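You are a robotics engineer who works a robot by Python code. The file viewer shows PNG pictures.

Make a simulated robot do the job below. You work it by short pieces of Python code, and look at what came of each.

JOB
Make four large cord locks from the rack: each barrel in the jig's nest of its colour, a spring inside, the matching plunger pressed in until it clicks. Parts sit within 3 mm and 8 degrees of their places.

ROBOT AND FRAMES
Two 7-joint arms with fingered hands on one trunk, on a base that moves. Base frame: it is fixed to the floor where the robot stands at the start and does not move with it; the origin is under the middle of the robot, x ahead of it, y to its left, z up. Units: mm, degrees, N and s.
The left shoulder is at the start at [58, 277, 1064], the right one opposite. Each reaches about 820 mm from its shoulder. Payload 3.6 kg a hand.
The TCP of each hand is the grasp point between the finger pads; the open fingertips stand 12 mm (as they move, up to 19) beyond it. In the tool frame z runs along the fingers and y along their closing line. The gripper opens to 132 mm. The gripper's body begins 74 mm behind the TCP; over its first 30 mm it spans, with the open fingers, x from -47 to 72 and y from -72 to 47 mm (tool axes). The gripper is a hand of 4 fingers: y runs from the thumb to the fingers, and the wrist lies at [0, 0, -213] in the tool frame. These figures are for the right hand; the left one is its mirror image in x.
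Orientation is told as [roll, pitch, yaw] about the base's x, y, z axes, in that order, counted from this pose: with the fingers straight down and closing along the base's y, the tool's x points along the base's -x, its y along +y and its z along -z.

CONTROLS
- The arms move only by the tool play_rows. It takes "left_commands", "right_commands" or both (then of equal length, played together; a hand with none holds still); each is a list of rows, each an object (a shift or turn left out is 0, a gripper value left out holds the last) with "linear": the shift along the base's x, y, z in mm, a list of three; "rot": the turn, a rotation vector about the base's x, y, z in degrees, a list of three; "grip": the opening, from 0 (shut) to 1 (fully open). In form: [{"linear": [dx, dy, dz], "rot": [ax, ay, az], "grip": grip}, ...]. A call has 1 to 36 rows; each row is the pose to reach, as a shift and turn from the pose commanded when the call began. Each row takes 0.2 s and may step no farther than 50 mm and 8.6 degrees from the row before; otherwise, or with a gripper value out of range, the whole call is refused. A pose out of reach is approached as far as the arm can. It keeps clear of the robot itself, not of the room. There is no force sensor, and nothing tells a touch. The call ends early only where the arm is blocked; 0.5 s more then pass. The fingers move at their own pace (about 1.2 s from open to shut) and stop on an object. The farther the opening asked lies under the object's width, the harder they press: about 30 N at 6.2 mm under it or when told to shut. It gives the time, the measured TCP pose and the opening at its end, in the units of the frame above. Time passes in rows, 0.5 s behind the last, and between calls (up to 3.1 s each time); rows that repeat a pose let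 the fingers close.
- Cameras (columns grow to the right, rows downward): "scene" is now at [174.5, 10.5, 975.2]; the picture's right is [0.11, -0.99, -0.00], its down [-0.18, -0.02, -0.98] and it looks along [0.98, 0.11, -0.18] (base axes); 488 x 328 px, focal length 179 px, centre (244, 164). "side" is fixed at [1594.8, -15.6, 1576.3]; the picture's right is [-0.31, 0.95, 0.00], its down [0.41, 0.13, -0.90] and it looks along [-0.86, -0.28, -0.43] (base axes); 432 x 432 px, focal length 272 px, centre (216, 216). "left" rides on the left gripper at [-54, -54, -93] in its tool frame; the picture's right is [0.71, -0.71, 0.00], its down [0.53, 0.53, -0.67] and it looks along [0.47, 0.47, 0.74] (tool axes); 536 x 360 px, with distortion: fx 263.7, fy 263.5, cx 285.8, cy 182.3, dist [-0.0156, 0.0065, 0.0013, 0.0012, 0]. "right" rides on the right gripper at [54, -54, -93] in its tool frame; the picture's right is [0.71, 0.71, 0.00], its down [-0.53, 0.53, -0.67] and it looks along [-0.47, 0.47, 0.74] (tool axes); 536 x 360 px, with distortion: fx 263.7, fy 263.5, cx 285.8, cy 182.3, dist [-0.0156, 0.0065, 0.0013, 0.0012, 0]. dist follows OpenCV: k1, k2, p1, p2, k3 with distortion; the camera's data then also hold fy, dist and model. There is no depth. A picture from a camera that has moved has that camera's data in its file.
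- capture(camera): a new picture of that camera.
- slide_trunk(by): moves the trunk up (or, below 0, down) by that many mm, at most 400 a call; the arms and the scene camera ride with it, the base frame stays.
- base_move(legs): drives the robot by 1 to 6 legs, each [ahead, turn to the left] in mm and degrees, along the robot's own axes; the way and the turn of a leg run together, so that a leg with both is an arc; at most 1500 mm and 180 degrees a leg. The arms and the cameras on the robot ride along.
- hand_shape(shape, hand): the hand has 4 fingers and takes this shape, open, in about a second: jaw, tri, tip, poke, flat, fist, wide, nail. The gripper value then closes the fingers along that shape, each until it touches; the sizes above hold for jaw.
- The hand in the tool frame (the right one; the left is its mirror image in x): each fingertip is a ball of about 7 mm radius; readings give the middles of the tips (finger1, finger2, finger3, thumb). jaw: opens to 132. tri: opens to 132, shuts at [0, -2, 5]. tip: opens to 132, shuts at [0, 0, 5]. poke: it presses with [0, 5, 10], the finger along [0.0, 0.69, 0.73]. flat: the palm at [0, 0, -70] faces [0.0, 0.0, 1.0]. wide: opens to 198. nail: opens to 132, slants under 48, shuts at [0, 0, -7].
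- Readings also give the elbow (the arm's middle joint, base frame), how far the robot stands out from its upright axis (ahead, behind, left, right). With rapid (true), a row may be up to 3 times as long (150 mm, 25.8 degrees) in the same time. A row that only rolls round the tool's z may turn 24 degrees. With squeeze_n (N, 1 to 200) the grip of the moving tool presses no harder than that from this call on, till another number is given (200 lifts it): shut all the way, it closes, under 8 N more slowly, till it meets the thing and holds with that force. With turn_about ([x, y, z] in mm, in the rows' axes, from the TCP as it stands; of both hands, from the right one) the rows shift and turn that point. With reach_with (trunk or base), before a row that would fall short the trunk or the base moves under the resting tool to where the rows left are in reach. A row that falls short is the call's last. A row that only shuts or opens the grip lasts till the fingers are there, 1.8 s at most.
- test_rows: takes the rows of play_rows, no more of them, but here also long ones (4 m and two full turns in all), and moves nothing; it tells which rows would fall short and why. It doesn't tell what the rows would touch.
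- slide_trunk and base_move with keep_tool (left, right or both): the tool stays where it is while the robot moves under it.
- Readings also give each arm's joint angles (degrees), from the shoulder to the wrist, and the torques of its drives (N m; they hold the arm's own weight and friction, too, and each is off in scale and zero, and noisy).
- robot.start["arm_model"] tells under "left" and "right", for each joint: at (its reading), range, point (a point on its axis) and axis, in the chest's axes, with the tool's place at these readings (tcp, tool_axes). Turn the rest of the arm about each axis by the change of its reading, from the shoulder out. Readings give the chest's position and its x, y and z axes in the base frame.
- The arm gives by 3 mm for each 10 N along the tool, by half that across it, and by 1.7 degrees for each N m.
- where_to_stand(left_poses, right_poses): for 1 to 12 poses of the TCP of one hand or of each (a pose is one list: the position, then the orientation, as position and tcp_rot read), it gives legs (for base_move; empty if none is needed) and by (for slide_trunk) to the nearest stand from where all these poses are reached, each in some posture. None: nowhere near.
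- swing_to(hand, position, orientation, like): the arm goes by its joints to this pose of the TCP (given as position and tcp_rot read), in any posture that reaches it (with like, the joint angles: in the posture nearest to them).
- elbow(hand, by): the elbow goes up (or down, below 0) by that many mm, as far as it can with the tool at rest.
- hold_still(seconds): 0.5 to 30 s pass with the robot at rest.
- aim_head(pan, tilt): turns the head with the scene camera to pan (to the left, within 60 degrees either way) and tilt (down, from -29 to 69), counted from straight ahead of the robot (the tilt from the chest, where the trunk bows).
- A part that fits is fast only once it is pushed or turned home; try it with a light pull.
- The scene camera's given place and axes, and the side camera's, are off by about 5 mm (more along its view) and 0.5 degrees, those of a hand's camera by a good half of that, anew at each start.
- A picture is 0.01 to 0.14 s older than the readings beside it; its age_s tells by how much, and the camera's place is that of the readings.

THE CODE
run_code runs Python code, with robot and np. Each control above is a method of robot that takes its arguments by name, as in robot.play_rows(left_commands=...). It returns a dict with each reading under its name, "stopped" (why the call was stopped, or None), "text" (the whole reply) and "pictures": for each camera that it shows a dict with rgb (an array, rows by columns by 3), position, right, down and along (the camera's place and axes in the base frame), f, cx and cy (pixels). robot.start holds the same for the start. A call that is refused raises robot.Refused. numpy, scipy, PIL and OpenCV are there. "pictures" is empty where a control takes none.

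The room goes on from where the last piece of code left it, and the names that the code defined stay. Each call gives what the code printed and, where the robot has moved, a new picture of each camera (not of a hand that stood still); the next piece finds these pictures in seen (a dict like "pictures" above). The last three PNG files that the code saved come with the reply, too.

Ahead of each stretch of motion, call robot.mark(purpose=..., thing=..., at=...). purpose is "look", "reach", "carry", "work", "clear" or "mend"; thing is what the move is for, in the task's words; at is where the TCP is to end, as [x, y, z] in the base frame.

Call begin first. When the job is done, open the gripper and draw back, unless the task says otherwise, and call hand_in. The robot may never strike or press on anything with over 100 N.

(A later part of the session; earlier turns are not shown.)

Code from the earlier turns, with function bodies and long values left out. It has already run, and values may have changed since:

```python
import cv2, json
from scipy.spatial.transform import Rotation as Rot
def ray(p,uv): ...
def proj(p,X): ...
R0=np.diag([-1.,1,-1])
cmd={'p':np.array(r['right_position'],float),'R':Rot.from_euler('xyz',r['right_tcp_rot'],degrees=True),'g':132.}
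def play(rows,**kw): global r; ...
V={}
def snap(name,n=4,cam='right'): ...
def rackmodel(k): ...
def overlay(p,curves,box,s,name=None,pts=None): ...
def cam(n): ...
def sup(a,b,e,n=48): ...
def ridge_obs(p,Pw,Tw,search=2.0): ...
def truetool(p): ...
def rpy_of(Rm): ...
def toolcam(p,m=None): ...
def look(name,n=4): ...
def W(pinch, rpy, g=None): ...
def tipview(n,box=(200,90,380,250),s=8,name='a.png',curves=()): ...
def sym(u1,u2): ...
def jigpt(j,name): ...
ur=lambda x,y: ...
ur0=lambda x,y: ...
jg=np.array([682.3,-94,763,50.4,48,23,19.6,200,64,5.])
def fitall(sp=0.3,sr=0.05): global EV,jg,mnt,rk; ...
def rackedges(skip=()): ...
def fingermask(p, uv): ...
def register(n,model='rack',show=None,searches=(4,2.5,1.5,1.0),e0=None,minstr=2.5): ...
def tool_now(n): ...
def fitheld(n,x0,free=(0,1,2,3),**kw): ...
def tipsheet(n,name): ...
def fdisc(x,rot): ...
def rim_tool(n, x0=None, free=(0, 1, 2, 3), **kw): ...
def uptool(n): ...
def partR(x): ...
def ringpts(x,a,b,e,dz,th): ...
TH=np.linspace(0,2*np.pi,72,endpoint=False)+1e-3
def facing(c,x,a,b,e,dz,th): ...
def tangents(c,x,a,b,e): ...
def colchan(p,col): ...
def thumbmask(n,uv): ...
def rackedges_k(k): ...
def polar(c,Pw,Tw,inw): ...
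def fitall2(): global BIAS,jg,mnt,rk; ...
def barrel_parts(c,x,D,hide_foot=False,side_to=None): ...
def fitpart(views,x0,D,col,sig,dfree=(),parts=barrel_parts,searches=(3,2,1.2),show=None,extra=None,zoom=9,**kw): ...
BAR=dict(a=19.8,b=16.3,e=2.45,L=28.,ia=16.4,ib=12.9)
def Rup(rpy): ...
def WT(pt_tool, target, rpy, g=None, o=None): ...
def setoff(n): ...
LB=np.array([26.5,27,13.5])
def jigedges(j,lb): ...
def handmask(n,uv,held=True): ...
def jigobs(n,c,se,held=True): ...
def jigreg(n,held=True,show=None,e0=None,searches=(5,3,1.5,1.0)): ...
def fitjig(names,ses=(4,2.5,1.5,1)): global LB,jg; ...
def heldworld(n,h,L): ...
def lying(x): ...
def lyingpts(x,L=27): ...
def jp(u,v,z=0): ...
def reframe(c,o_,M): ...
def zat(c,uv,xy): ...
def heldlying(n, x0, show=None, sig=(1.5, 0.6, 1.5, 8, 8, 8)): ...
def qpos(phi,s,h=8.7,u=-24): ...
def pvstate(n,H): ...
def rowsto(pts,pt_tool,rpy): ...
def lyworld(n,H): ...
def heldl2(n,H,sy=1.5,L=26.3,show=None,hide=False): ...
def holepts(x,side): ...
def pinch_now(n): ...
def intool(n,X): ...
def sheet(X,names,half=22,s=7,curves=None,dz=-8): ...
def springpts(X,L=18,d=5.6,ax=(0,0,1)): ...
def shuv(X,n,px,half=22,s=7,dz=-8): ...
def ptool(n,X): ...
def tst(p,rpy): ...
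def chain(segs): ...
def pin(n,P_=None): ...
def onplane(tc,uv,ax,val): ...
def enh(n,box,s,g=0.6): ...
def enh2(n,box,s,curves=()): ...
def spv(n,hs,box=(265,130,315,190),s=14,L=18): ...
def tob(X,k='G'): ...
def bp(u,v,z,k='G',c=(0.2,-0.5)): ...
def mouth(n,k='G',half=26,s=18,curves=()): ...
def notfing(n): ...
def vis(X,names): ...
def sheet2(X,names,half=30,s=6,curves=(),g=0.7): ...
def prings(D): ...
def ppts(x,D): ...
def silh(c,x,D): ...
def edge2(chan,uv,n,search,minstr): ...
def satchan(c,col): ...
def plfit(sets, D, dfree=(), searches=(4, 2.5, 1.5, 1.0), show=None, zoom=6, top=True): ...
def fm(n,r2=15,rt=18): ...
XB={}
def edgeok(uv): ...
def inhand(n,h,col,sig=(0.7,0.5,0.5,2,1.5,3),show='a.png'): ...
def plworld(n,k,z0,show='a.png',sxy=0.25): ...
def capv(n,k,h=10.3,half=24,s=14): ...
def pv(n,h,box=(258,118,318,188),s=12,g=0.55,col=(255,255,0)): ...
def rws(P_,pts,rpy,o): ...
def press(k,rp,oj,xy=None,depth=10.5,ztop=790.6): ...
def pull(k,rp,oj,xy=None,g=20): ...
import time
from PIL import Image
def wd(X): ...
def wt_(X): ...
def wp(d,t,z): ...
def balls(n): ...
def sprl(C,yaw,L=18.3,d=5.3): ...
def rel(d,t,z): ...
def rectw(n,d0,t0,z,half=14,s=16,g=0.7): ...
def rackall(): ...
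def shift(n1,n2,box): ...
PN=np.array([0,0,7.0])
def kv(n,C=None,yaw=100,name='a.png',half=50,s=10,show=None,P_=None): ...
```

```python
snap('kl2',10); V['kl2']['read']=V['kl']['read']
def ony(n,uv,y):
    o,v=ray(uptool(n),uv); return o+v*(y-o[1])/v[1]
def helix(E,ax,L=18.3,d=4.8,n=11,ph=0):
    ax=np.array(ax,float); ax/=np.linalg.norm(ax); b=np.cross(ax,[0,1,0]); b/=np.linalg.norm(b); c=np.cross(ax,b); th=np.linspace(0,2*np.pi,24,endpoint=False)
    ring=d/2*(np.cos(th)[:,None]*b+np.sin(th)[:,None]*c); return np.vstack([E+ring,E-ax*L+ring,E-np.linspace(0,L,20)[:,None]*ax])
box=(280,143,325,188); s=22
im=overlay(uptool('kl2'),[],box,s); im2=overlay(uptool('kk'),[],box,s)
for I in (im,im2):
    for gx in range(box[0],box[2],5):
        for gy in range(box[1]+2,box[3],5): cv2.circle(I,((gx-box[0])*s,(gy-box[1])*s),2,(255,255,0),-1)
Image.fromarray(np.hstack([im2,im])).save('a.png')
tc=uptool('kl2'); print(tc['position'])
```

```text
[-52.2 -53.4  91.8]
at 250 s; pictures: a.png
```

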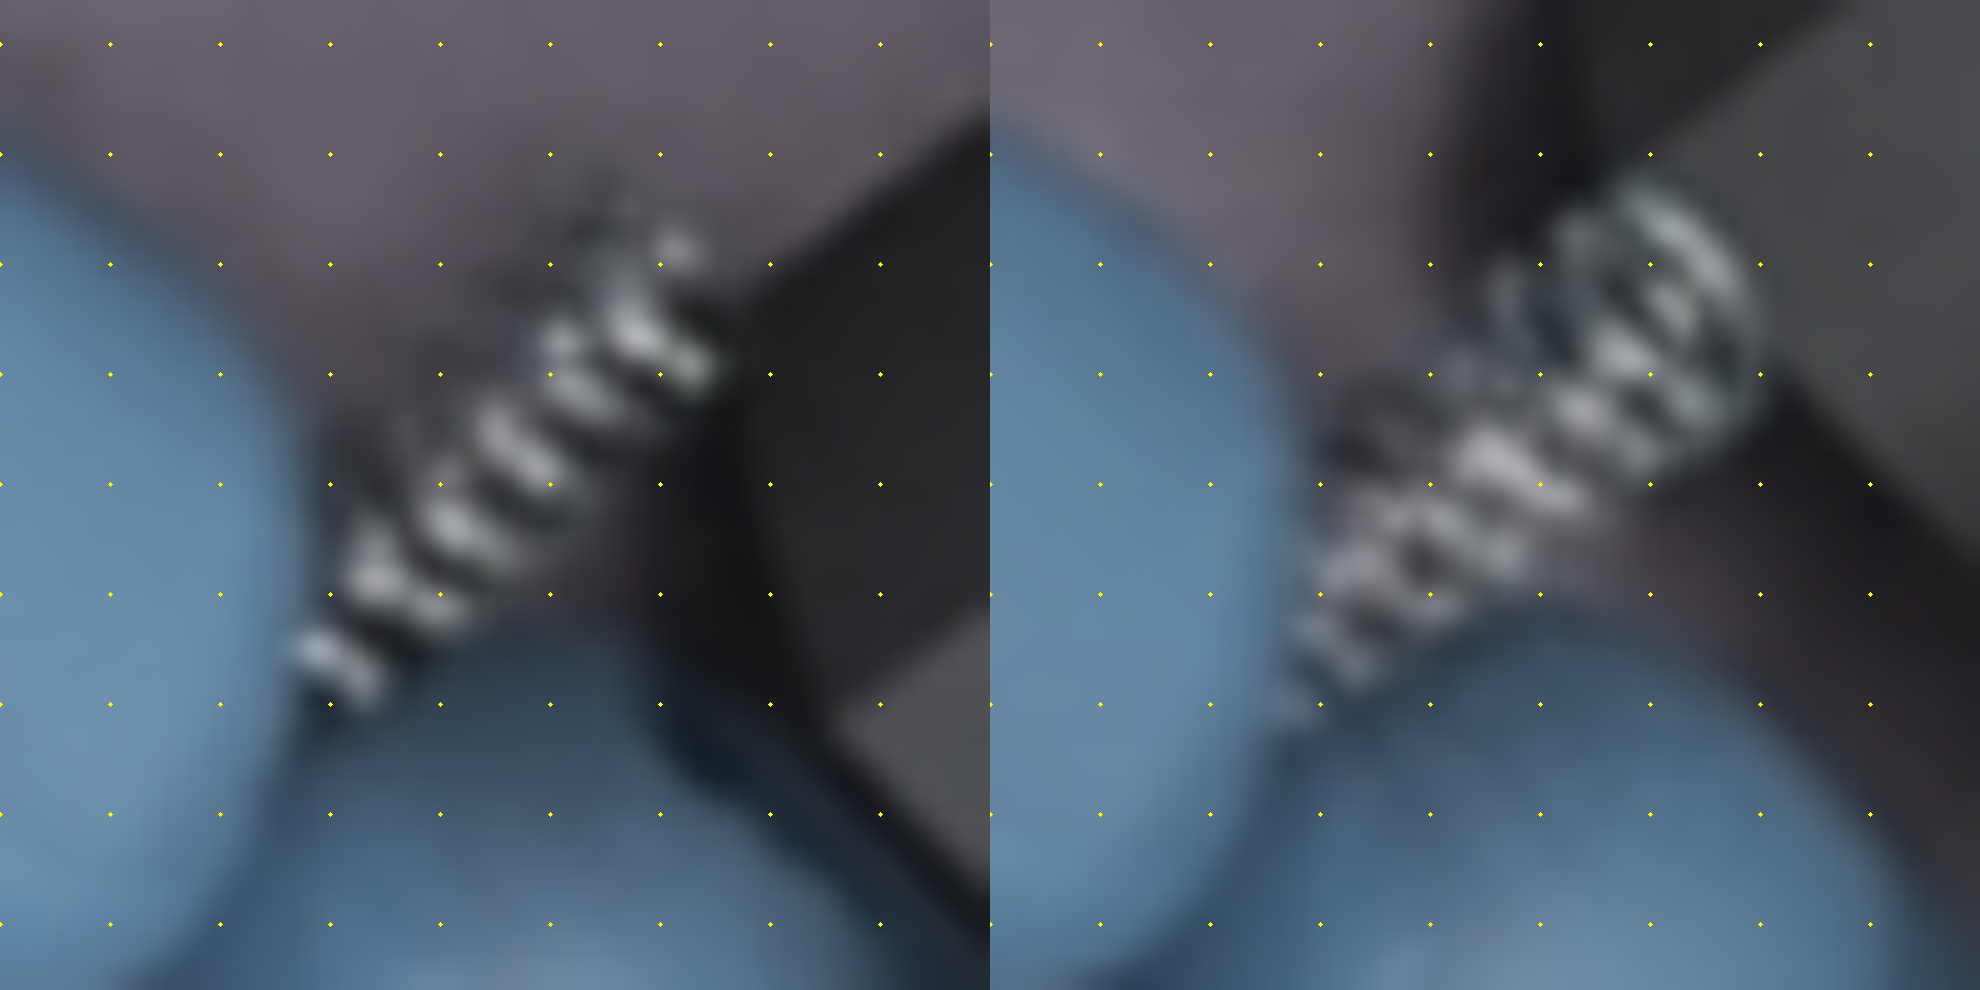

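```python
for n,a,b in [('kk',(309.5,155.5),(296.8,168.9)),('kl2',(311.1,156.6),(297.3,168.5))]:
    for y in (0,1,2):
        E=ony(n,a,y); B=ony(n,b,y); d=E-B; print(n,y,np.round(E,1),np.round(B,1),'slope',round(np.degrees(np.arctan2(d[2],-d[0])),1))
E=ony('kl2',(311.1,156.6),1); B=ony('kl2',(297.3,168.5),1)
Image.fromarray(overlay(uptool('kl2'),[(helix(E,E-B),(255,255,0))],(270,143,325,198),18)).save('a.png')
ps=snap('sc_r',8,'scene'); Image.fromarray(ps['rgb'][115:175,175:245]).resize((1050,900),Image.BICUBIC).save('b.png')
```

```text
kk 0 [-13.3   0.    1.8] [-5.9  0.   4.3] slope -18.7
kk 1 [-12.5   1.    0.1] [-5.   1.   2.6] slope -18.7
kk 2 [-11.8   2.   -1.6] [-4.1  2.   1. ] slope -18.7
kl2 0 [-14.    0.    3.3] [-6.1  0.   4.3] slope -7.2
kl2 1 [-13.3   1.    1.6] [-5.3  1.   2.6] slope -7.2
kl2 2 [-12.6   2.   -0. ] [-4.4  2.   1. ] slope -7.2
at 250 s; pictures: a.png, b.png
```

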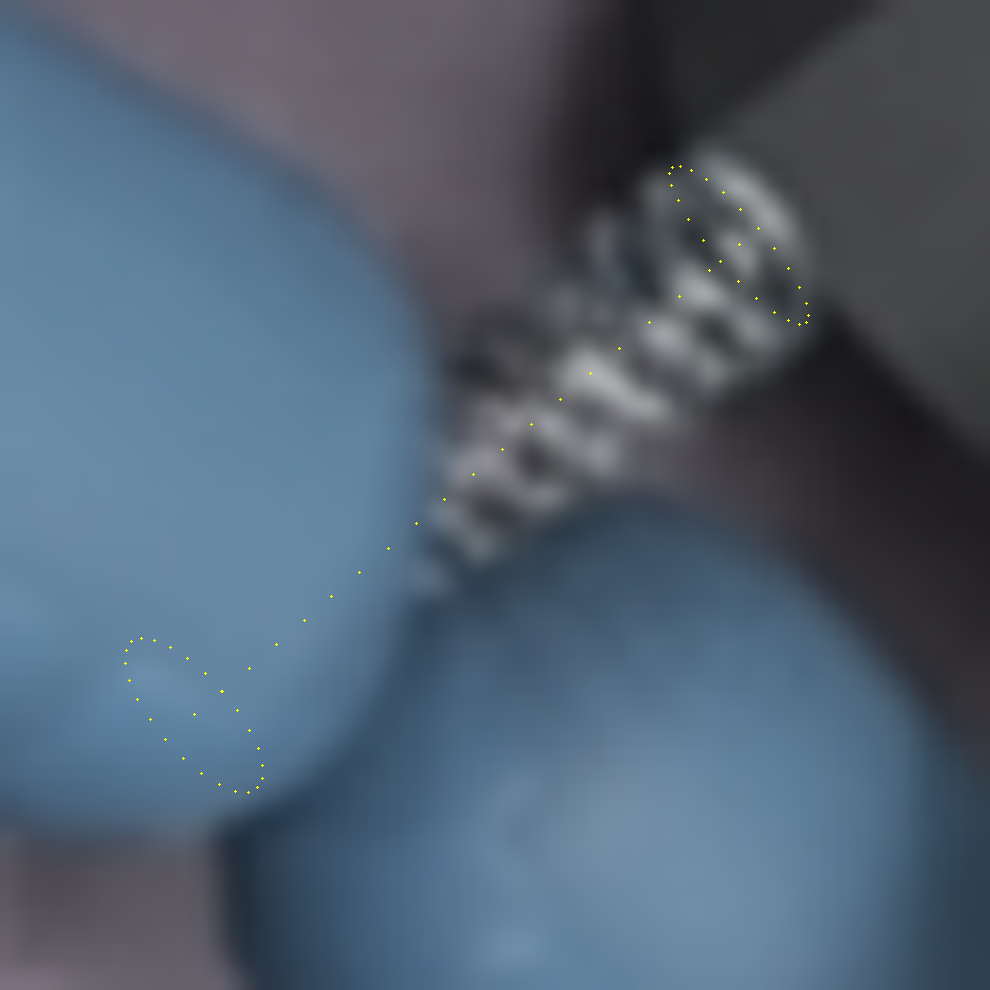

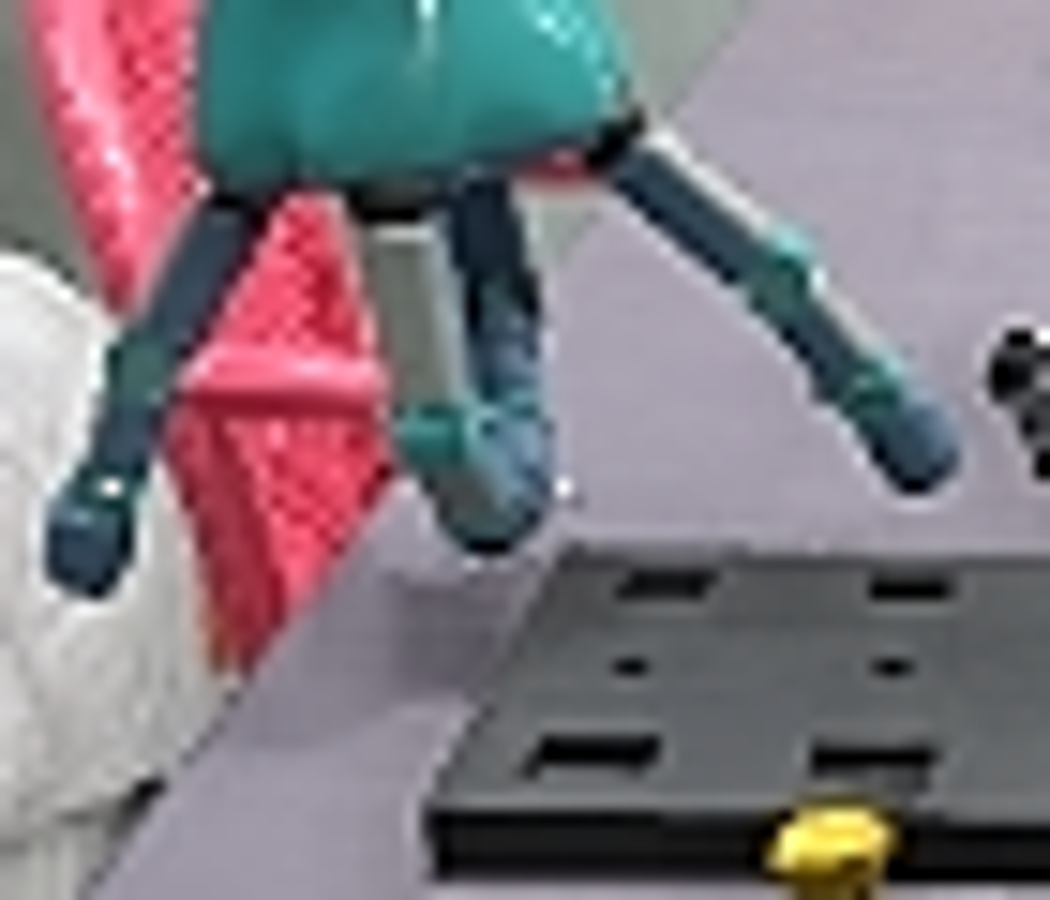

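```python
cands=[]
for n in V:
    if n.startswith(('sc','sd','left')): continue
    c=cam(n)
    for nm,X in (('Yr',np.array([627.5,40,772.])),('Rr',np.array([622.6,88,772.])),('Gr',np.array([617.6,135.6,772.])),('B',XB['B'][:3]),('G',XB['G'][:3]),('R',XB['R'][:3]),('Bt',np.array([745,65,766.]))):
        d=X-c['position']
        if d@c['along']<20: continue
        u=proj(c,X)[0]
        if 10<u[0]<526 and 10<u[1]<350 and list(V).index(n)<list(V).index('s1_hov') and np.linalg.norm(d)<260:
            cands.append((round(float(np.degrees(np.arccos(-d[2]/np.linalg.norm(d)))),1),round(float(np.linalg.norm(d))),n,nm,X))
cands.sort(key=lambda c:c[0]); print([c[:4] for c in cands[:24]])
ims=[sheet2(c[4]+[0,0,4],[c[2]],half=34,s=4,g=0.45) for c in cands[:20]]
Image.fromarray(np.vstack([np.hstack(ims[i:i+5]) for i in range(0,20,5)])).save('a.png')
Image.fromarray(np.hstack([mouth(n,'G',half=26,s=9) for n in ('s4_rel','m0','m2')])).save('b.png')
```

```text
[(6.0, 81, 'pv2', 'G'), (6.1, 87, 'pv1', 'G'), (6.4, 94, 'pv0', 'G'), (9.0, 79, 'pv4', 'G'), (9.5, 79, 'pv3', 'G'), (16.2, 100, 'y2_rel', 'G'), (16.3, 101, 'y2_in', 'G'), (19.6, 111, 'y2_hov', 'G'), (20.8, 224, 'v1', 'Yr'), (21.8, 114, 's1_l', 'Rr'), (22.3, 108, 's1_pre', 'Rr'), (25.9, 98, 's1_at', 'Rr'), (25.9, 98, 's1_grip', 'Rr'), (26.4, 234, 'v1', 'Rr'), (27.1, 119, 'g_l3', 'Rr'), (27.6, 163, 'v2b', 'Yr'), (27.8, 163, 'v2', 'Yr'), (27.8, 163, 'v2c', 'Yr'), (27.8, 120, 'y_hov', 'G'), (27.8, 113, 'b_hov4', 'R'), (29.6, 111, 'g_l1', 'Rr'), (29.6, 111, 'g_l2', 'Rr'), (29.9, 116, 'b_hov2', 'R'), (29.9, 116, 'b_hov3', 'R')]
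at 250 s; pictures: a.png, b.png
```

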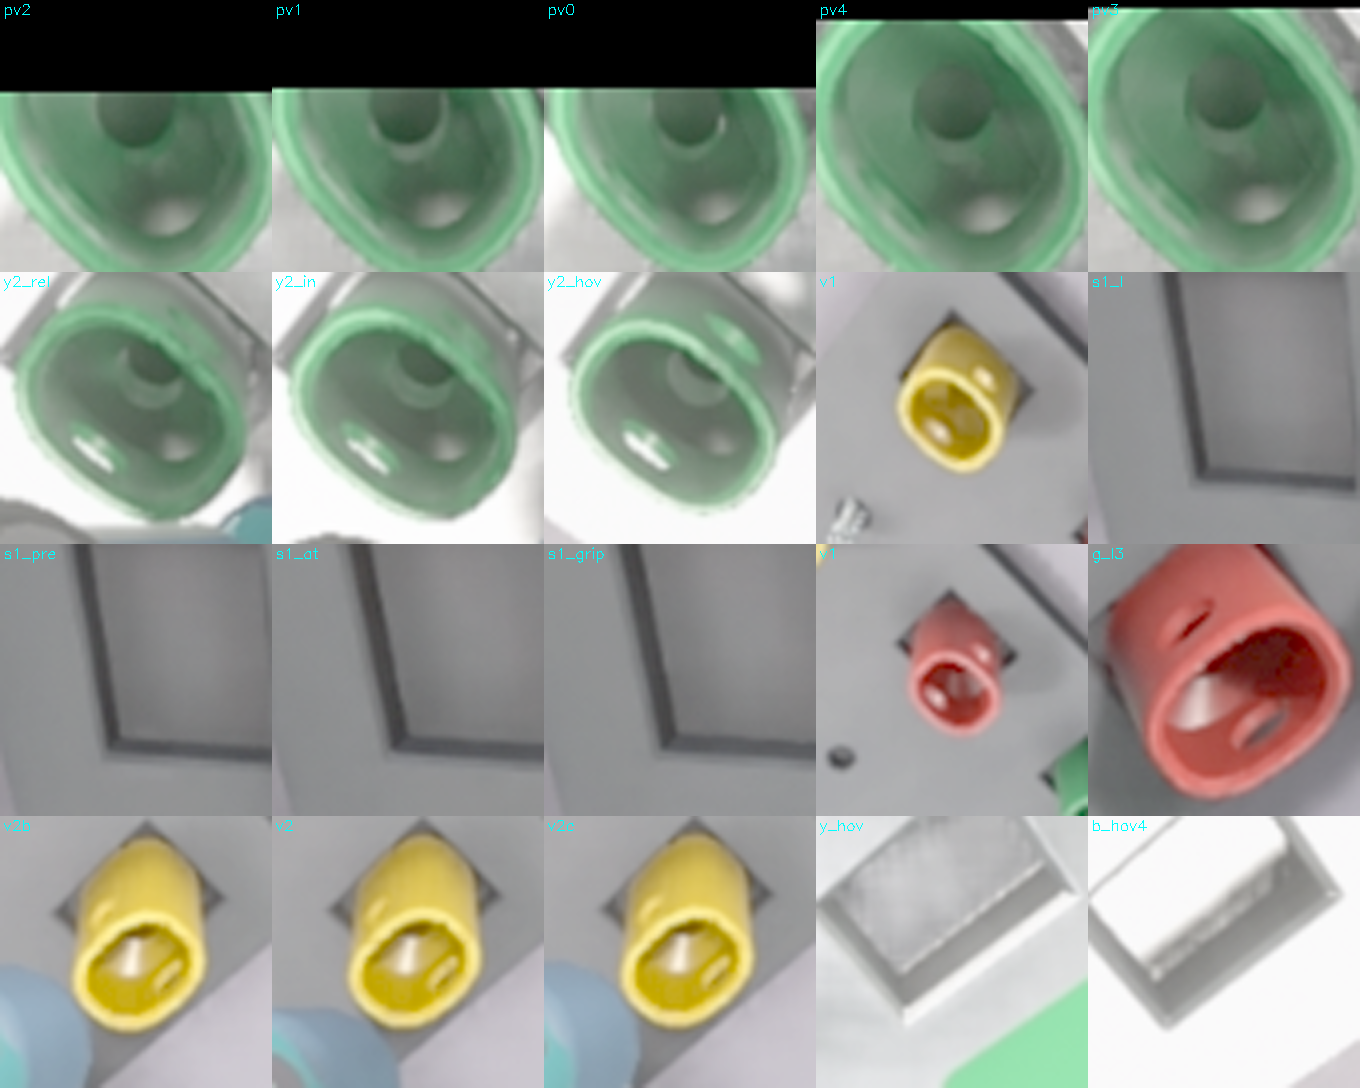

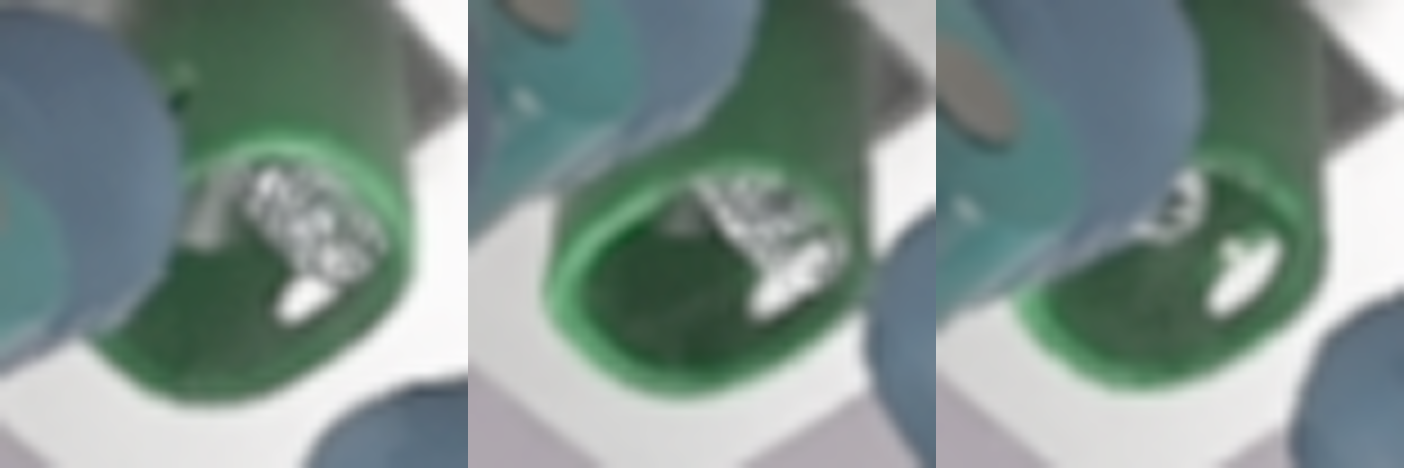

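```python
b=XB['G']
def circ(z,dia): return np.c_[b[0]+dia/2*np.cos(TH),b[1]+dia/2*np.sin(TH),np.full(len(TH),z)]
ims=[];ims2=[]
for n in ('y2_rel','pv3','s4_in'):
    k='G' if n!='s4_in' else 'Y'; b=XB[k]
    c=dict(cam(n)); g=c['rgb'].astype(float).mean(2); u=proj(c,b[:3]+[0,0,-6])[0].astype(int); x0=u[0]-38; y0=max(u[1]-38,0)
    sub=g[y0:y0+76,x0:x0+76]; lo,hi=np.percentile(g[max(u[1]-14,0):u[1]+14,u[0]-14:u[0]+14],[1,85]); G=np.clip((g-lo)/(hi-lo+15),0,1)**0.8*255
    c['rgb']=np.repeat(G[...,None],3,2).astype(np.uint8)
    cur=[(ringpts(b,BAR['ia'],BAR['ib'],BAR['e'],0,TH)[0],(255,0,0)),(ringpts(b,BAR['ia'],BAR['ib'],BAR['e'],-10,TH[::2])[0],(255,255,0)),(ringpts(b,BAR['ia'],BAR['ib'],BAR['e'],-14,TH[::2])[0],(0,255,255)),(circ(761,6.2)[::2],(0,255,0)),(circ(754,6.2)[::2],(255,0,255))]
    ims.append(overlay(c,cur,(x0,y0,x0+76,y0+76),7)); ims2.append(overlay(c,[],(x0,y0,x0+76,y0+76),7))
Image.fromarray(np.vstack([np.hstack(ims2),np.hstack(ims)])).save('a.png')
```

```text
at 250 s; pictures: a.png
```

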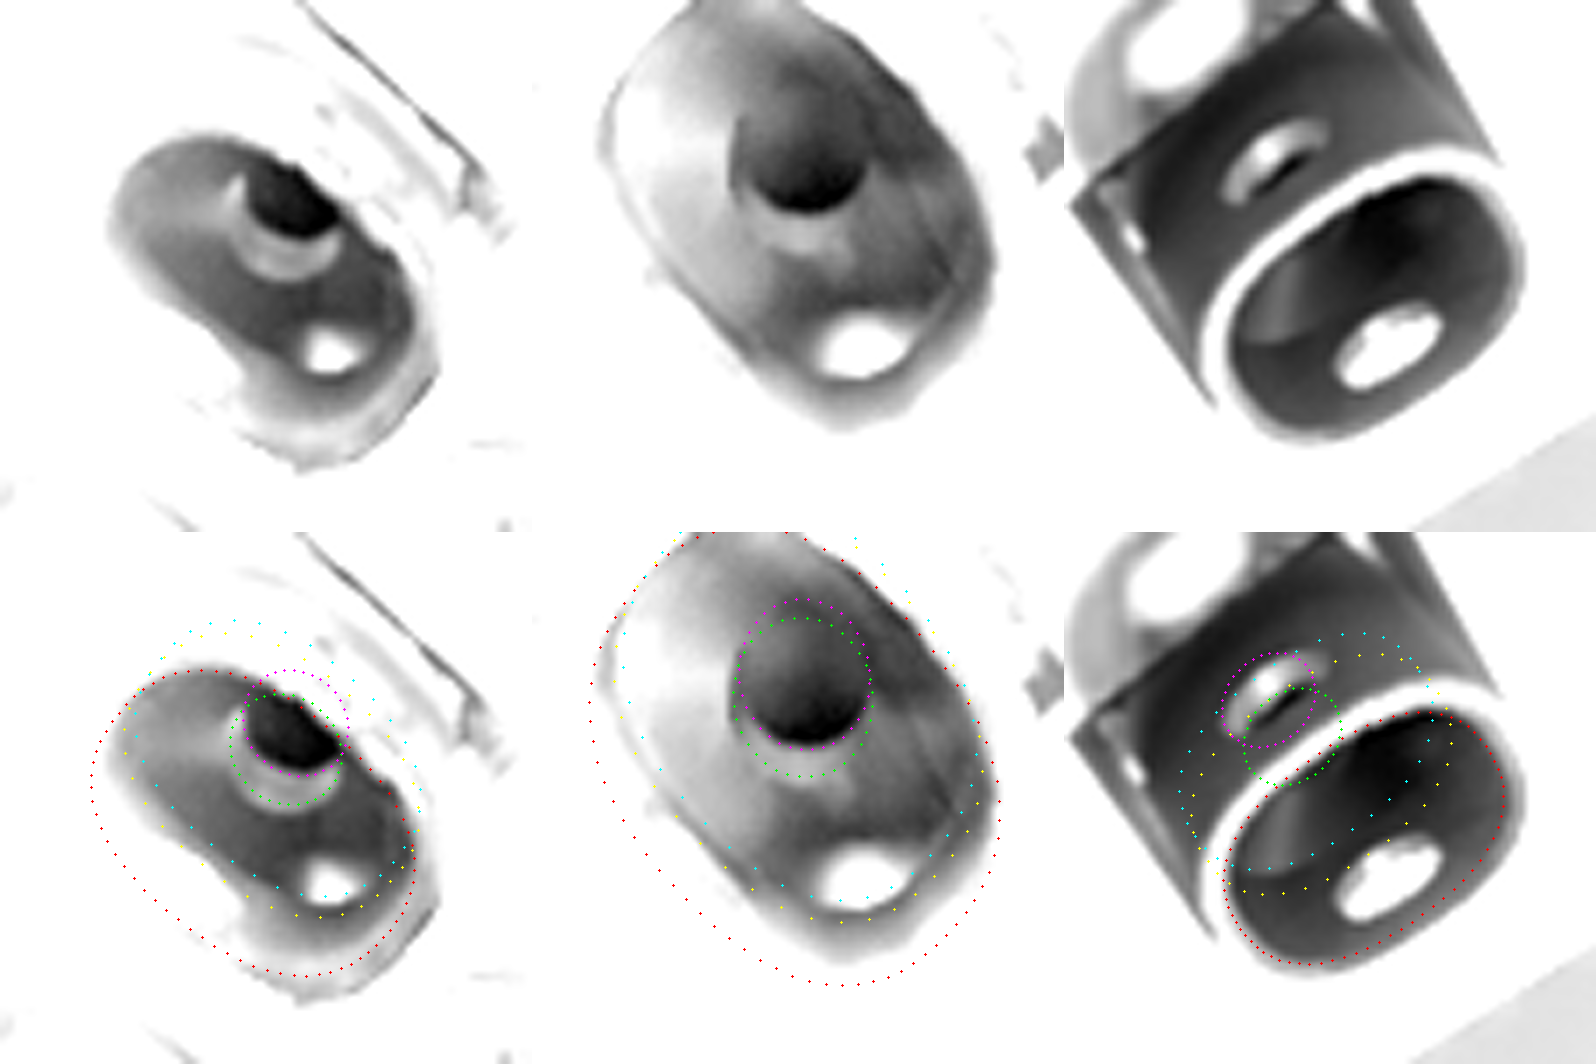

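```python
def dropsim(x0,zp,th,phi,mu,zeta,lat,T=0.45,dt=1.25e-4):
    # barrel frame: x long axis, z=0 at the rim. x0: pinch centre along the pointing direction; zp: spring axis height there
    N=len(x0); L=18.3; r_=2.6; a_,b_,e_=7.97,6.27,2.37; rs=3.15; zf=-13.1; zm=-16.0; zb=-24.9
    dh=np.c_[np.cos(phi),np.sin(phi),np.zeros(N)]; lt=np.c_[-np.sin(phi),np.cos(phi),np.zeros(N)]
    ax=dh*np.cos(th)[:,None]+np.array([0,0,-1.])*np.sin(th)[:,None]
    p=dh*x0[:,None]+lt*lat[:,None]+ax*4.15; p[:,2]+=zp
    v=np.zeros((N,3)); w=np.zeros((N,3)); It=L*L/12+r_*r_/2; Ia=r_*r_
    t1=np.linspace(0,2*np.pi,40,endpoint=False); sup=lambda t,a,b:(np.abs(np.cos(t)/a)**e_+np.abs(np.sin(t)/b)**e_)**(-1/e_)
    t2=t1[::2]
    Q=np.vstack([np.c_[sup(t1,a_,b_)*np.cos(t1),sup(t1,a_,b_)*np.sin(t1),0*t1],np.c_[rs*np.cos(t2),rs*np.sin(t2),0*t2+zm]])
    tk=np.linspace(0,2*np.pi,12,endpoint=False); k=2.5e5
    e1=np.cross(ax,lt)
    for it in range(int(T/dt)):
        e2=np.cross(ax,e1); ring=r_*(np.cos(tk)[None,:,None]*e1[:,None]+np.sin(tk)[None,:,None]*e2[:,None])
        Rr=np.concatenate([ring+ax[:,None]*L/2,ring-ax[:,None]*L/2],1); X=Rr+p[:,None]
        x,y,z=X[...,0],X[...,1],X[...,2]; rho=np.hypot(x,y)+1e-9
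        s=(np.abs(x/a_)**e_+np.abs(y/b_)**e_)**(1/e_)+1e-9; Rw=rho/s
        gx=np.sign(x)*np.abs(x/a_/s)**(e_-1)/a_; gy=np.sign(y)*np.abs(y/b_/s)**(e_-1)/b_; gn=np.hypot(gx,gy)+1e-9
        dw=(s-1)/gn; dwall=np.where((dw>0)&(z<0)&(dw<2.2),np.minimum(dw,-z),0); top=(-z<dw)
        n1=np.where(top[...,None],[0,0,1.],np.stack([-gx/gn,-gy/gn,0*gx],-1))
        sl=(zf-zm)/(Rw-rs); c_=1/np.sqrt(1+sl*sl); df=(zm+sl*(rho-rs)-z)*c_; ds=rho-rs
        d2=np.where((df>0)&(ds>0)&(dw<1),np.minimum(df,ds),0); ur=np.stack([x/rho,y/rho,0*x],-1)
        n2=np.where((ds<df)[...,None],-ur,(-ur*sl[...,None]+[0,0,1.])*c_[...,None])
        d3=np.maximum(zb-z,0)*(rho<rs+1); n2=np.where((d3>d2)[...,None],[0,0,1.],n2); d2=np.maximum(d2,d3)
        Rq=Q[None]-p[:,None]; h=(Rq*ax[:,None]).sum(2); rv=Rq-h[...,None]*ax[:,None]; rr=np.linalg.norm(rv,axis=2)+1e-9
        da=L/2-np.abs(h); dr=r_-rr; d4=np.maximum(np.minimum(da,dr),0); n4=np.where((da<dr)[...,None],-np.sign(h)[...,None]*ax[:,None],-rv/rr[...,None])
        D=np.concatenate([dwall,d2,d4],1); i,j=np.nonzero(D>0)
        F=np.zeros((N,3)); M=np.zeros((N,3))
        if len(i):
            Nn=np.concatenate([n1,n2,n4],1)[i,j]; Ra=np.concatenate([Rr,Rr,Rq],1)[i,j]; cnt=np.bincount(i,minlength=N)[i]
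            vc=v[i]+np.cross(w[i],Ra); vn=(vc*Nn).sum(1); vt=vc-vn[:,None]*Nn; st=np.linalg.norm(vt,axis=1)+1e-9
            fn=np.maximum(k*D[i,j]-2*zeta[i]*np.sqrt(k*0.4/cnt)*vn,0); ft=np.minimum(mu[i]*fn,0.2*st/dt/cnt)
            f=fn[:,None]*Nn-ft[:,None]*vt/st[:,None]; np.add.at(F,i,f); np.add.at(M,i,np.cross(Ra,f))
        F[:,2]-=9810; v+=F*dt; Ma=(M*ax).sum(1)[:,None]*ax; w+=(Ma/Ia+(M-Ma)/It)*dt; p+=v*dt
        ax=ax+np.cross(w,ax)*dt; ax/=np.linalg.norm(ax,axis=1)[:,None]; e1=e1+np.cross(w,e1)*dt; e1-=(e1*ax).sum(1)[:,None]*ax; e1/=np.linalg.norm(e1,axis=1)[:,None]
    return p,ax
rng=np.random.default_rng(0)
G=np.array([(x,mu) for x in (-10.5,-9.5,-8.5,-7.5,-6.5,-5.5) for mu in (0.2,0.45,0.8) for _ in range(8)]); N=len(G)
t0=time.time()
p,ax=dropsim(G[:,0]+rng.normal(0,.2,N),4.2+rng.uniform(-.3,1,N),np.radians(22+rng.normal(0,2,N)),np.radians(np.full(N,33.)),G[:,1],rng.uniform(0.5,1,N),rng.normal(0,.5,N))
print(time.time()-t0)
tilt=np.degrees(np.arccos(np.abs(ax[:,2])))
for i in range(0,N,8): print(G[i],[(int(tilt[j]),round(float(p[j,2]))) for j in range(i,i+8)])
```

```text
12.717906713485718
[-10.5   0.2] [(0, -16), (0, -16), (0, -16), (0, -16), (0, -16), (0, -16), (0, -16), (0, -16)]
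[-10.5   0.5] [(0, -16), (0, -16), (0, -16), (0, -16), (0, -16), (0, -16), (0, -16), (0, -16)]
[-10.5   0.8] [(12, -12), (0, -16), (0, -16), (0, -16), (0, -16), (1, -16), (18, -9), (0, -16)]
[-9.5  0.2] [(0, -16), (0, -16), (0, -16), (0, -16), (0, -16), (0, -16), (0, -16), (0, -16)]
[-9.5  0.5] [(0, -16), (0, -16), (0, -16), (0, -16), (0, -16), (0, -16), (24, -8), (0, -16)]
[-9.5  0.8] [(24, -7), (0, -16), (0, -16), (1, -16), (0, -16), (0, -16), (18, -8), (0, -16)]
[-8.5  0.2] [(0, -16), (0, -16), (0, -16), (0, -16), (0, -16), (0, -16), (0, -16), (0, -16)]
[-8.5  0.5] [(0, -16), (0, -16), (0, -16), (0, -16), (0, -16), (0, -16), (0, -16), (0, -16)]
[-8.5  0.8] [(0, -16), (0, -16), (0, -16), (0, -16), (0, -16), (23, -7), (0, -16), (0, -16)]
[-7.5  0.2] [(0, -16), (0, -16), (0, -16), (0, -16), (0, -16), (0, -16), (0, -16), (0, -16)]
[-7.5  0.5] [(0, -16), (0, -16), (0, -16), (0, -16), (0, -16), (0, -16), (0, -16), (0, -16)]
[-7.5  0.8] [(0, -16), (0, -16), (0, -16), (0, -16), (0, -16), (0, -16), (0, -16), (0, -16)]
[-6.5  0.2] [(0, -16), (0, -16), (0, -16), (0, -16), (0, -16), (0, -16), (0, -16), (0, -16)]
[-6.5  0.5] [(0, -16), (0, -16), (0, -16), (0, -16), (0, -16), (0, -16), (0, -16), (0, -16)]
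[-6.5  0.8] [(0, -16), (1, -16), (0, -16), (0, -16), (0, -16), (0, -16), (0, -16), (0, -16)]
[-5.5  0.2] [(0, -16), (0, -16), (0, -16), (0, -16), (0, -16), (0, -16), (0, -16), (23, -8)]
[-5.5  0.5] [(0, -16), (0, -16), (0, -16), (0, -16), (0, -16), (0, -16), (0, -16), (0, -16)]
[-5.5  0.8] [(0, -16), (0, -16), (0, -16), (0, -16), (0, -16), (0, -16), (0, -16), (0, -16)]
at 250 s; pictures: none, as the robot has not moved
```

```python
PSP=np.array([0,1.0,2.6]); psi=-94.5; dps=np.array([np.cos(np.radians(psi)),np.sin(np.radians(psi)),0]); rpY=[0,-22,psi+180]
Yc=np.r_[XB['Y'][:2],0]; oj=np.array([0.5,0.2,1.1])
wH=WT(PSP,Yc-7.8*dps+[0,0,789.5],rpY,o=oj); print(wH, tst(wH[0],rpY)[:200])
rows=chain([([([705,205,795],[0,5,99],None),([686,50,826],[0,-4,93],None),([669,-85,824],[0,-17,87],None),(wH[0]+[0,0,17],rpY,None),wH],32,5)])
JP=jigedges(jg,LB)[0]; Ju=np.array([tob(q,'Y') for q in JP]); print(Ju.min(0),Ju.max(0))
def clear(rows,tips=((-84,0,1),(84,0,1),(-60,0,45))):
    for q in rows:
        R_=Rot.from_rotvec(np.radians(q.get('rot',[0,0,0])))*cmd['R']; p=cmd['p']+q['linear']; out=[]
        for t in tips:
            X=p+R_.apply(t); dmin=min(np.hypot(max(np.linalg.norm(X[:2]-XB[k][:2])-10,0),max(X[2]-790,0)) for k in 'RBGY')
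            out.append((tob(X,'Y').round().tolist(),round(dmin-9)))
        print(np.round(p),out)
clear(rows); print(robot.test_rows(right_commands=rows)['text'][:100])
```

```text
(array([ 668.5, -103.4,  788.2]), [0, -22, 85.5], None) every row is in reach
right fingertips at the last pose, as now bent (base frame): [[663.0, -182.0, 758.0], [662.0, -106.0, 795.0], [675.0, -26.0, 821.0], [674.0, -107.0, 795.0]]
[-76.1 -25.7 761.4] [123.6  39.9 761.4]
[708. 223. 773.] [([231.0, 118.0, 783.0], 160), ([340.0, 244.0, 764.0], 326), ([250.0, 140.0, 824.0], 191)]
[705. 206. 794.] [([215.0, 110.0, 803.0], 143), ([326.0, 235.0, 788.0], 309), ([233.0, 131.0, 845.0], 178)]
[702. 184. 804.] [([195.0, 99.0, 810.0], 122), ([308.0, 223.0, 800.0], 288), ([213.0, 119.0, 853.0], 159)]
[699. 157. 812.] [([171.0, 86.0, 816.0], 97), ([286.0, 208.0, 810.0], 263), ([188.0, 104.0, 860.0], 137)]
[695. 128. 819.] [([145.0, 71.0, 821.0], 72), ([262.0, 191.0, 819.0], 235), ([162.0, 88.0, 864.0], 115)]
[692.  97. 823.] [([118.0, 55.0, 823.0], 49), ([238.0, 172.0, 826.0], 206), ([134.0, 71.0, 867.0], 95)]
[688.  67. 826.] [([91.0, 40.0, 822.0], 35), ([213.0, 154.0, 831.0], 179), ([107.0, 55.0, 868.0], 81)]
[684.  38. 826.] [([65.0, 25.0, 820.0], 27), ([189.0, 137.0, 834.0], 153), ([80.0, 39.0, 866.0], 73)]
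[680.   7. 826.] [([37.0, 11.0, 816.0], 18), ([164.0, 120.0, 837.0], 126), ([51.0, 23.0, 863.0], 65)]
[676. -25. 826.] [([9.0, -4.0, 812.0], 13), ([137.0, 101.0, 841.0], 102), ([22.0, 6.0, 860.0], 62)]
[672. -54. 825.] [([-16.0, -18.0, 808.0], 14), ([112.0, 83.0, 844.0], 83), ([-6.0, -9.0, 856.0], 57)]
[669. -79. 824.] [([-37.0, -30.0, 802.0], 15), ([92.0, 67.0, 848.0], 72), ([-28.0, -23.0, 851.0], 55)]
[669. -99. 815.] [([-53.0, -39.0, 786.0], 20), ([75.0, 52.0, 846.0], 63), ([-47.0, -35.0, 836.0], 43)]
[ 668. -103.  799.] [([-56.0, -41.0, 769.0], 22), ([72.0, 48.0, 832.0], 51), ([-51.0, -38.0, 818.0], 30)]
[ 668. -103.  788.] [([-56.0, -41.0, 758.0], 22), ([72.0, 48.0, 821.0], 44), ([-51.0, -38.0, 807.0], 23)]
every row is in reach
right fingertips at the last pose, as now bent (base frame): [[663.0, -182.0,
at 250 s; pictures: scene, side
```

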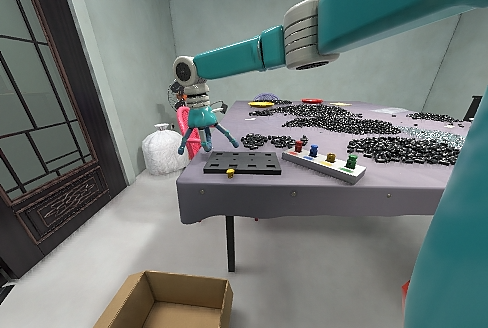

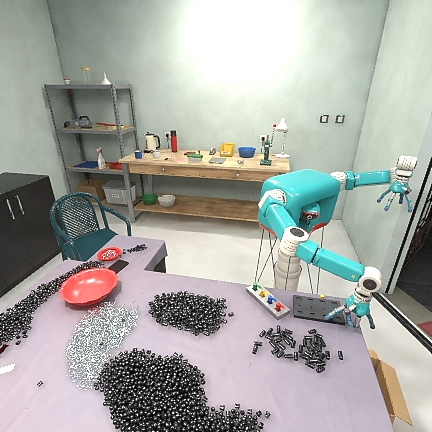

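```python
robot.mark(purpose='carry',thing='spring',at=[668,-103,782])
rows=chain([([([705,205,795],[0,5,99],None),([686,50,828],[0,-4,93],None),([669,-85,826],[0,-17,87],None),(wH[0]+[0,0,17],rpY,None)],30,5),([wH],7,5)])
play(rows)
```

```text
123 t 254.4 cmd [ 668.5 -103.4  788.2] [  0.  -22.   85.5] got [667.5, -104.5, 790.0] [0.2, -22.0, 85.4] w 0.0 tips [[86.8, -0.6, -1.8], [0.6, 5.9, -6.9], [-86.3, -0.4, -0.6], [0.3, -5.3, -7.4]] q [49.5, 124.5, -86.7, 123.2, 120.1, -26.9, -131.8] tq [3.39, 8.88, 3.77, -2.02, -0.08, 0.24, 0.03]
at 254 s; pictures: scene, right, side
```

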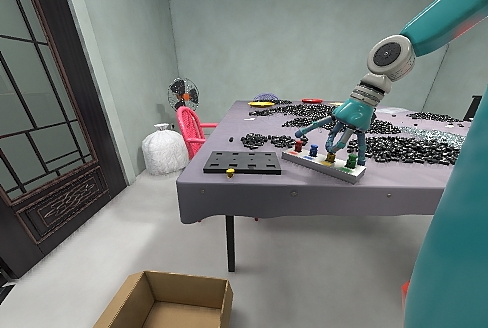

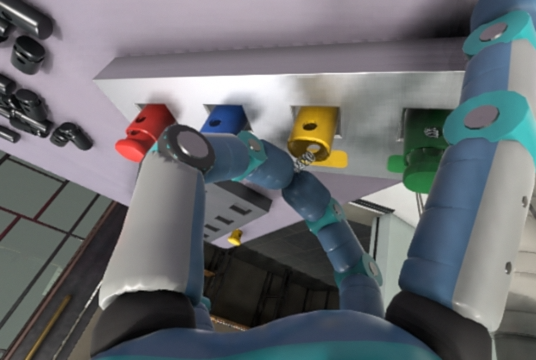

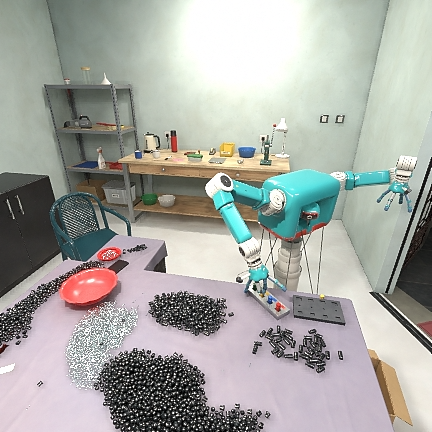

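```python
look('q0',8); jigreg('q0',held=True,show='b.png'); setoff('q0')
Image.fromarray(np.hstack([overlay(uptool(n),[],(265,130,335,200),10) for n in ('kl2','q0')])).save('a.png')
```

```text
q0 true tcp [667.88, -102.29, 787.76] [0.11, -21.99, 85.4] off [0.6, -1.09, 0.43] [0.01, -0.11, 0.05]
jigreg q0 [0.03, -0.52, 0.16, -0.04, -0.07, -0.12] n 89 med 0.1 sd [0.16, 0.12, 0.19]
off [0.57, -0.57, 0.28]
at 254 s; pictures: b.png, a.png
```

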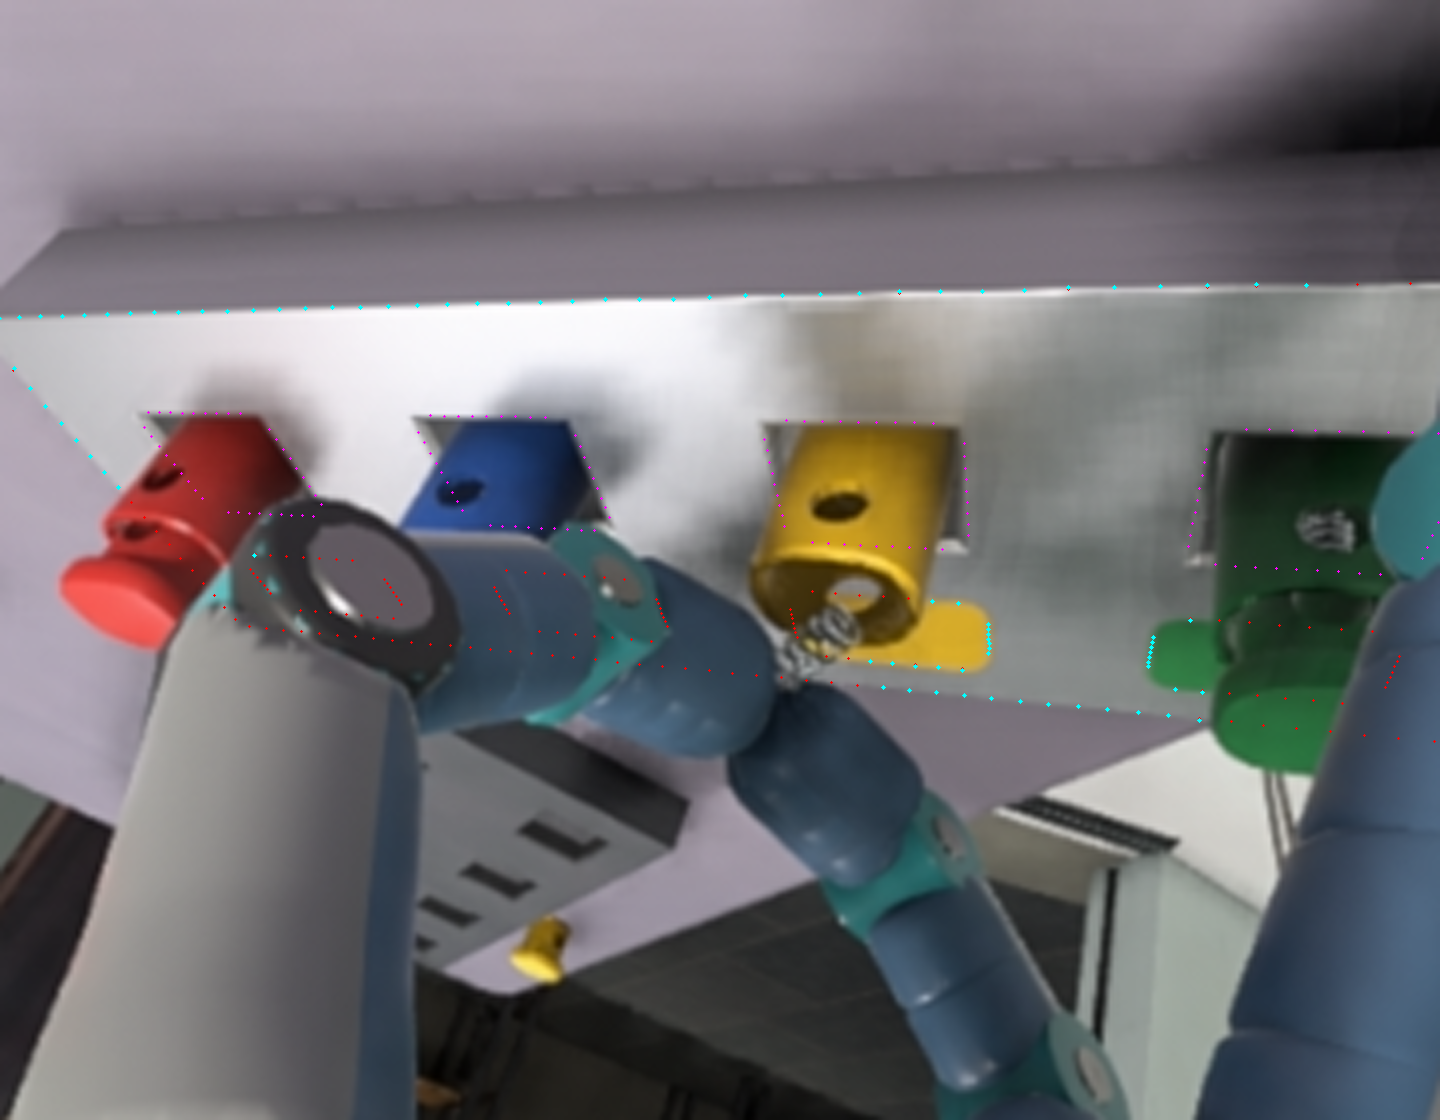

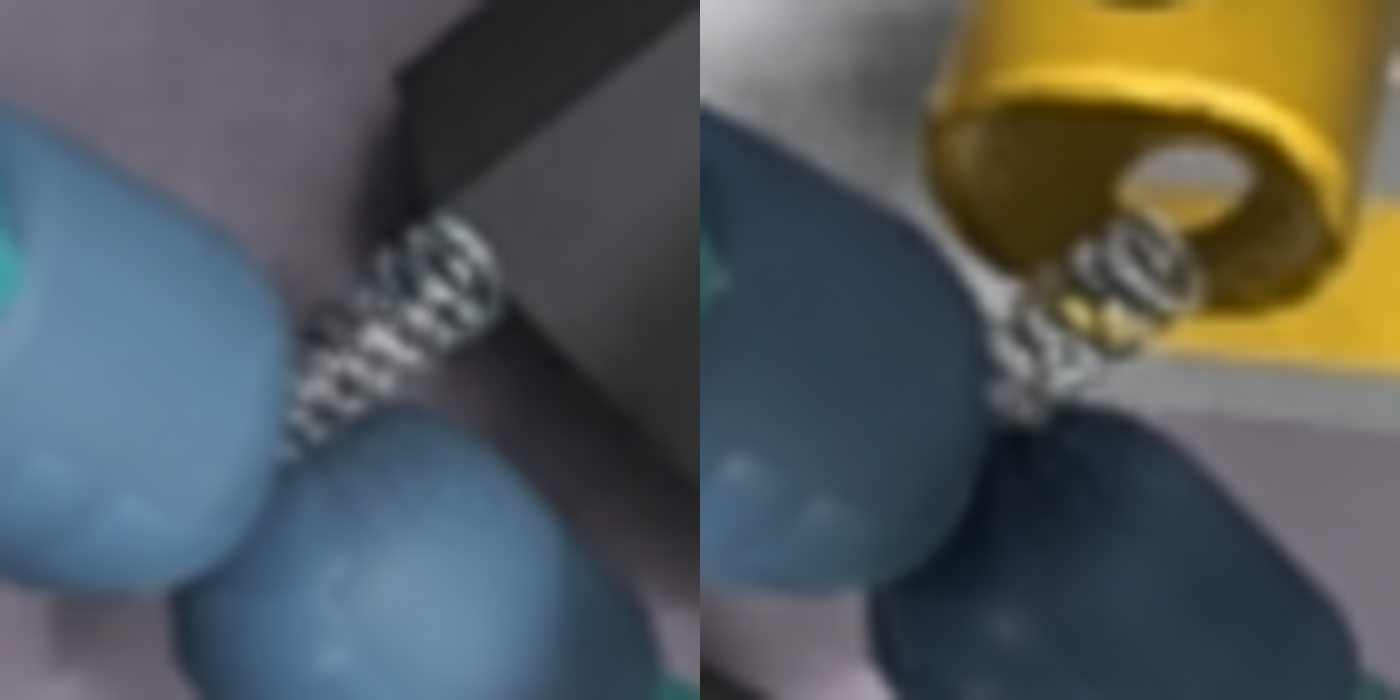

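```python
E=ony('kl2',(311.0,156.8),0.6); axs=np.array([-1,0,-0.07]); axs/=np.linalg.norm(axs); PSP=E-axs*(-E[0]); print(E,PSP)
def spw(n):
    t,Rm=tool_now(n); U=Rm@R0; lt=np.array([-dps[1],dps[0],0]); out=[]
    for nm,q in (('foot',E),('pinch',PSP),('rear',E-18.3*axs),('f1',np.array([-86,0,1.5]))):
        X=t+U@q; d=X-XB['Y'][:3]; print(nm,'along',round(d@dps,1),'lat',round(d@lt,1),'z',round(d[2],1),np.round(X,1))
    return helix(t+U@E,U@axs,d=5.2)
def yv(n,name='a.png'):
    b=XB['Y']; H=spw(n); u=proj(cam(n),b[:3])[0].astype(int); p=dict(cam(n)); p['rgb']=((p['rgb']/255.)**0.7*255).astype(np.uint8)
    overlay(p,[(H,(255,0,255)),(ringpts(b,BAR['a'],BAR['b'],BAR['e'],0,TH)[0],(0,255,0)),(ringpts(b,BAR['ia'],BAR['ib'],BAR['e'],0,TH)[0],(0,255,255))],(u[0]-40,u[1]-35,u[0]+35,u[1]+40),14,name)
yv('q0')
```

```text
[-13.5   0.6   2.4] [-0.   0.6  3.3]
foot along 3.9 lat 0.2 z 6.6 [ 666.2 -116.1  785. ]
pinch along -8.3 lat 0.3 z 12.6 [ 667.2 -104.   791. ]
rear along -12.6 lat 0.3 z 14.7 [667.6 -99.7 793.1]
f1 along 70.8 lat 0.7 z -21.3 [ 661.5 -182.9  757.1]
at 254 s; pictures: a.png
```

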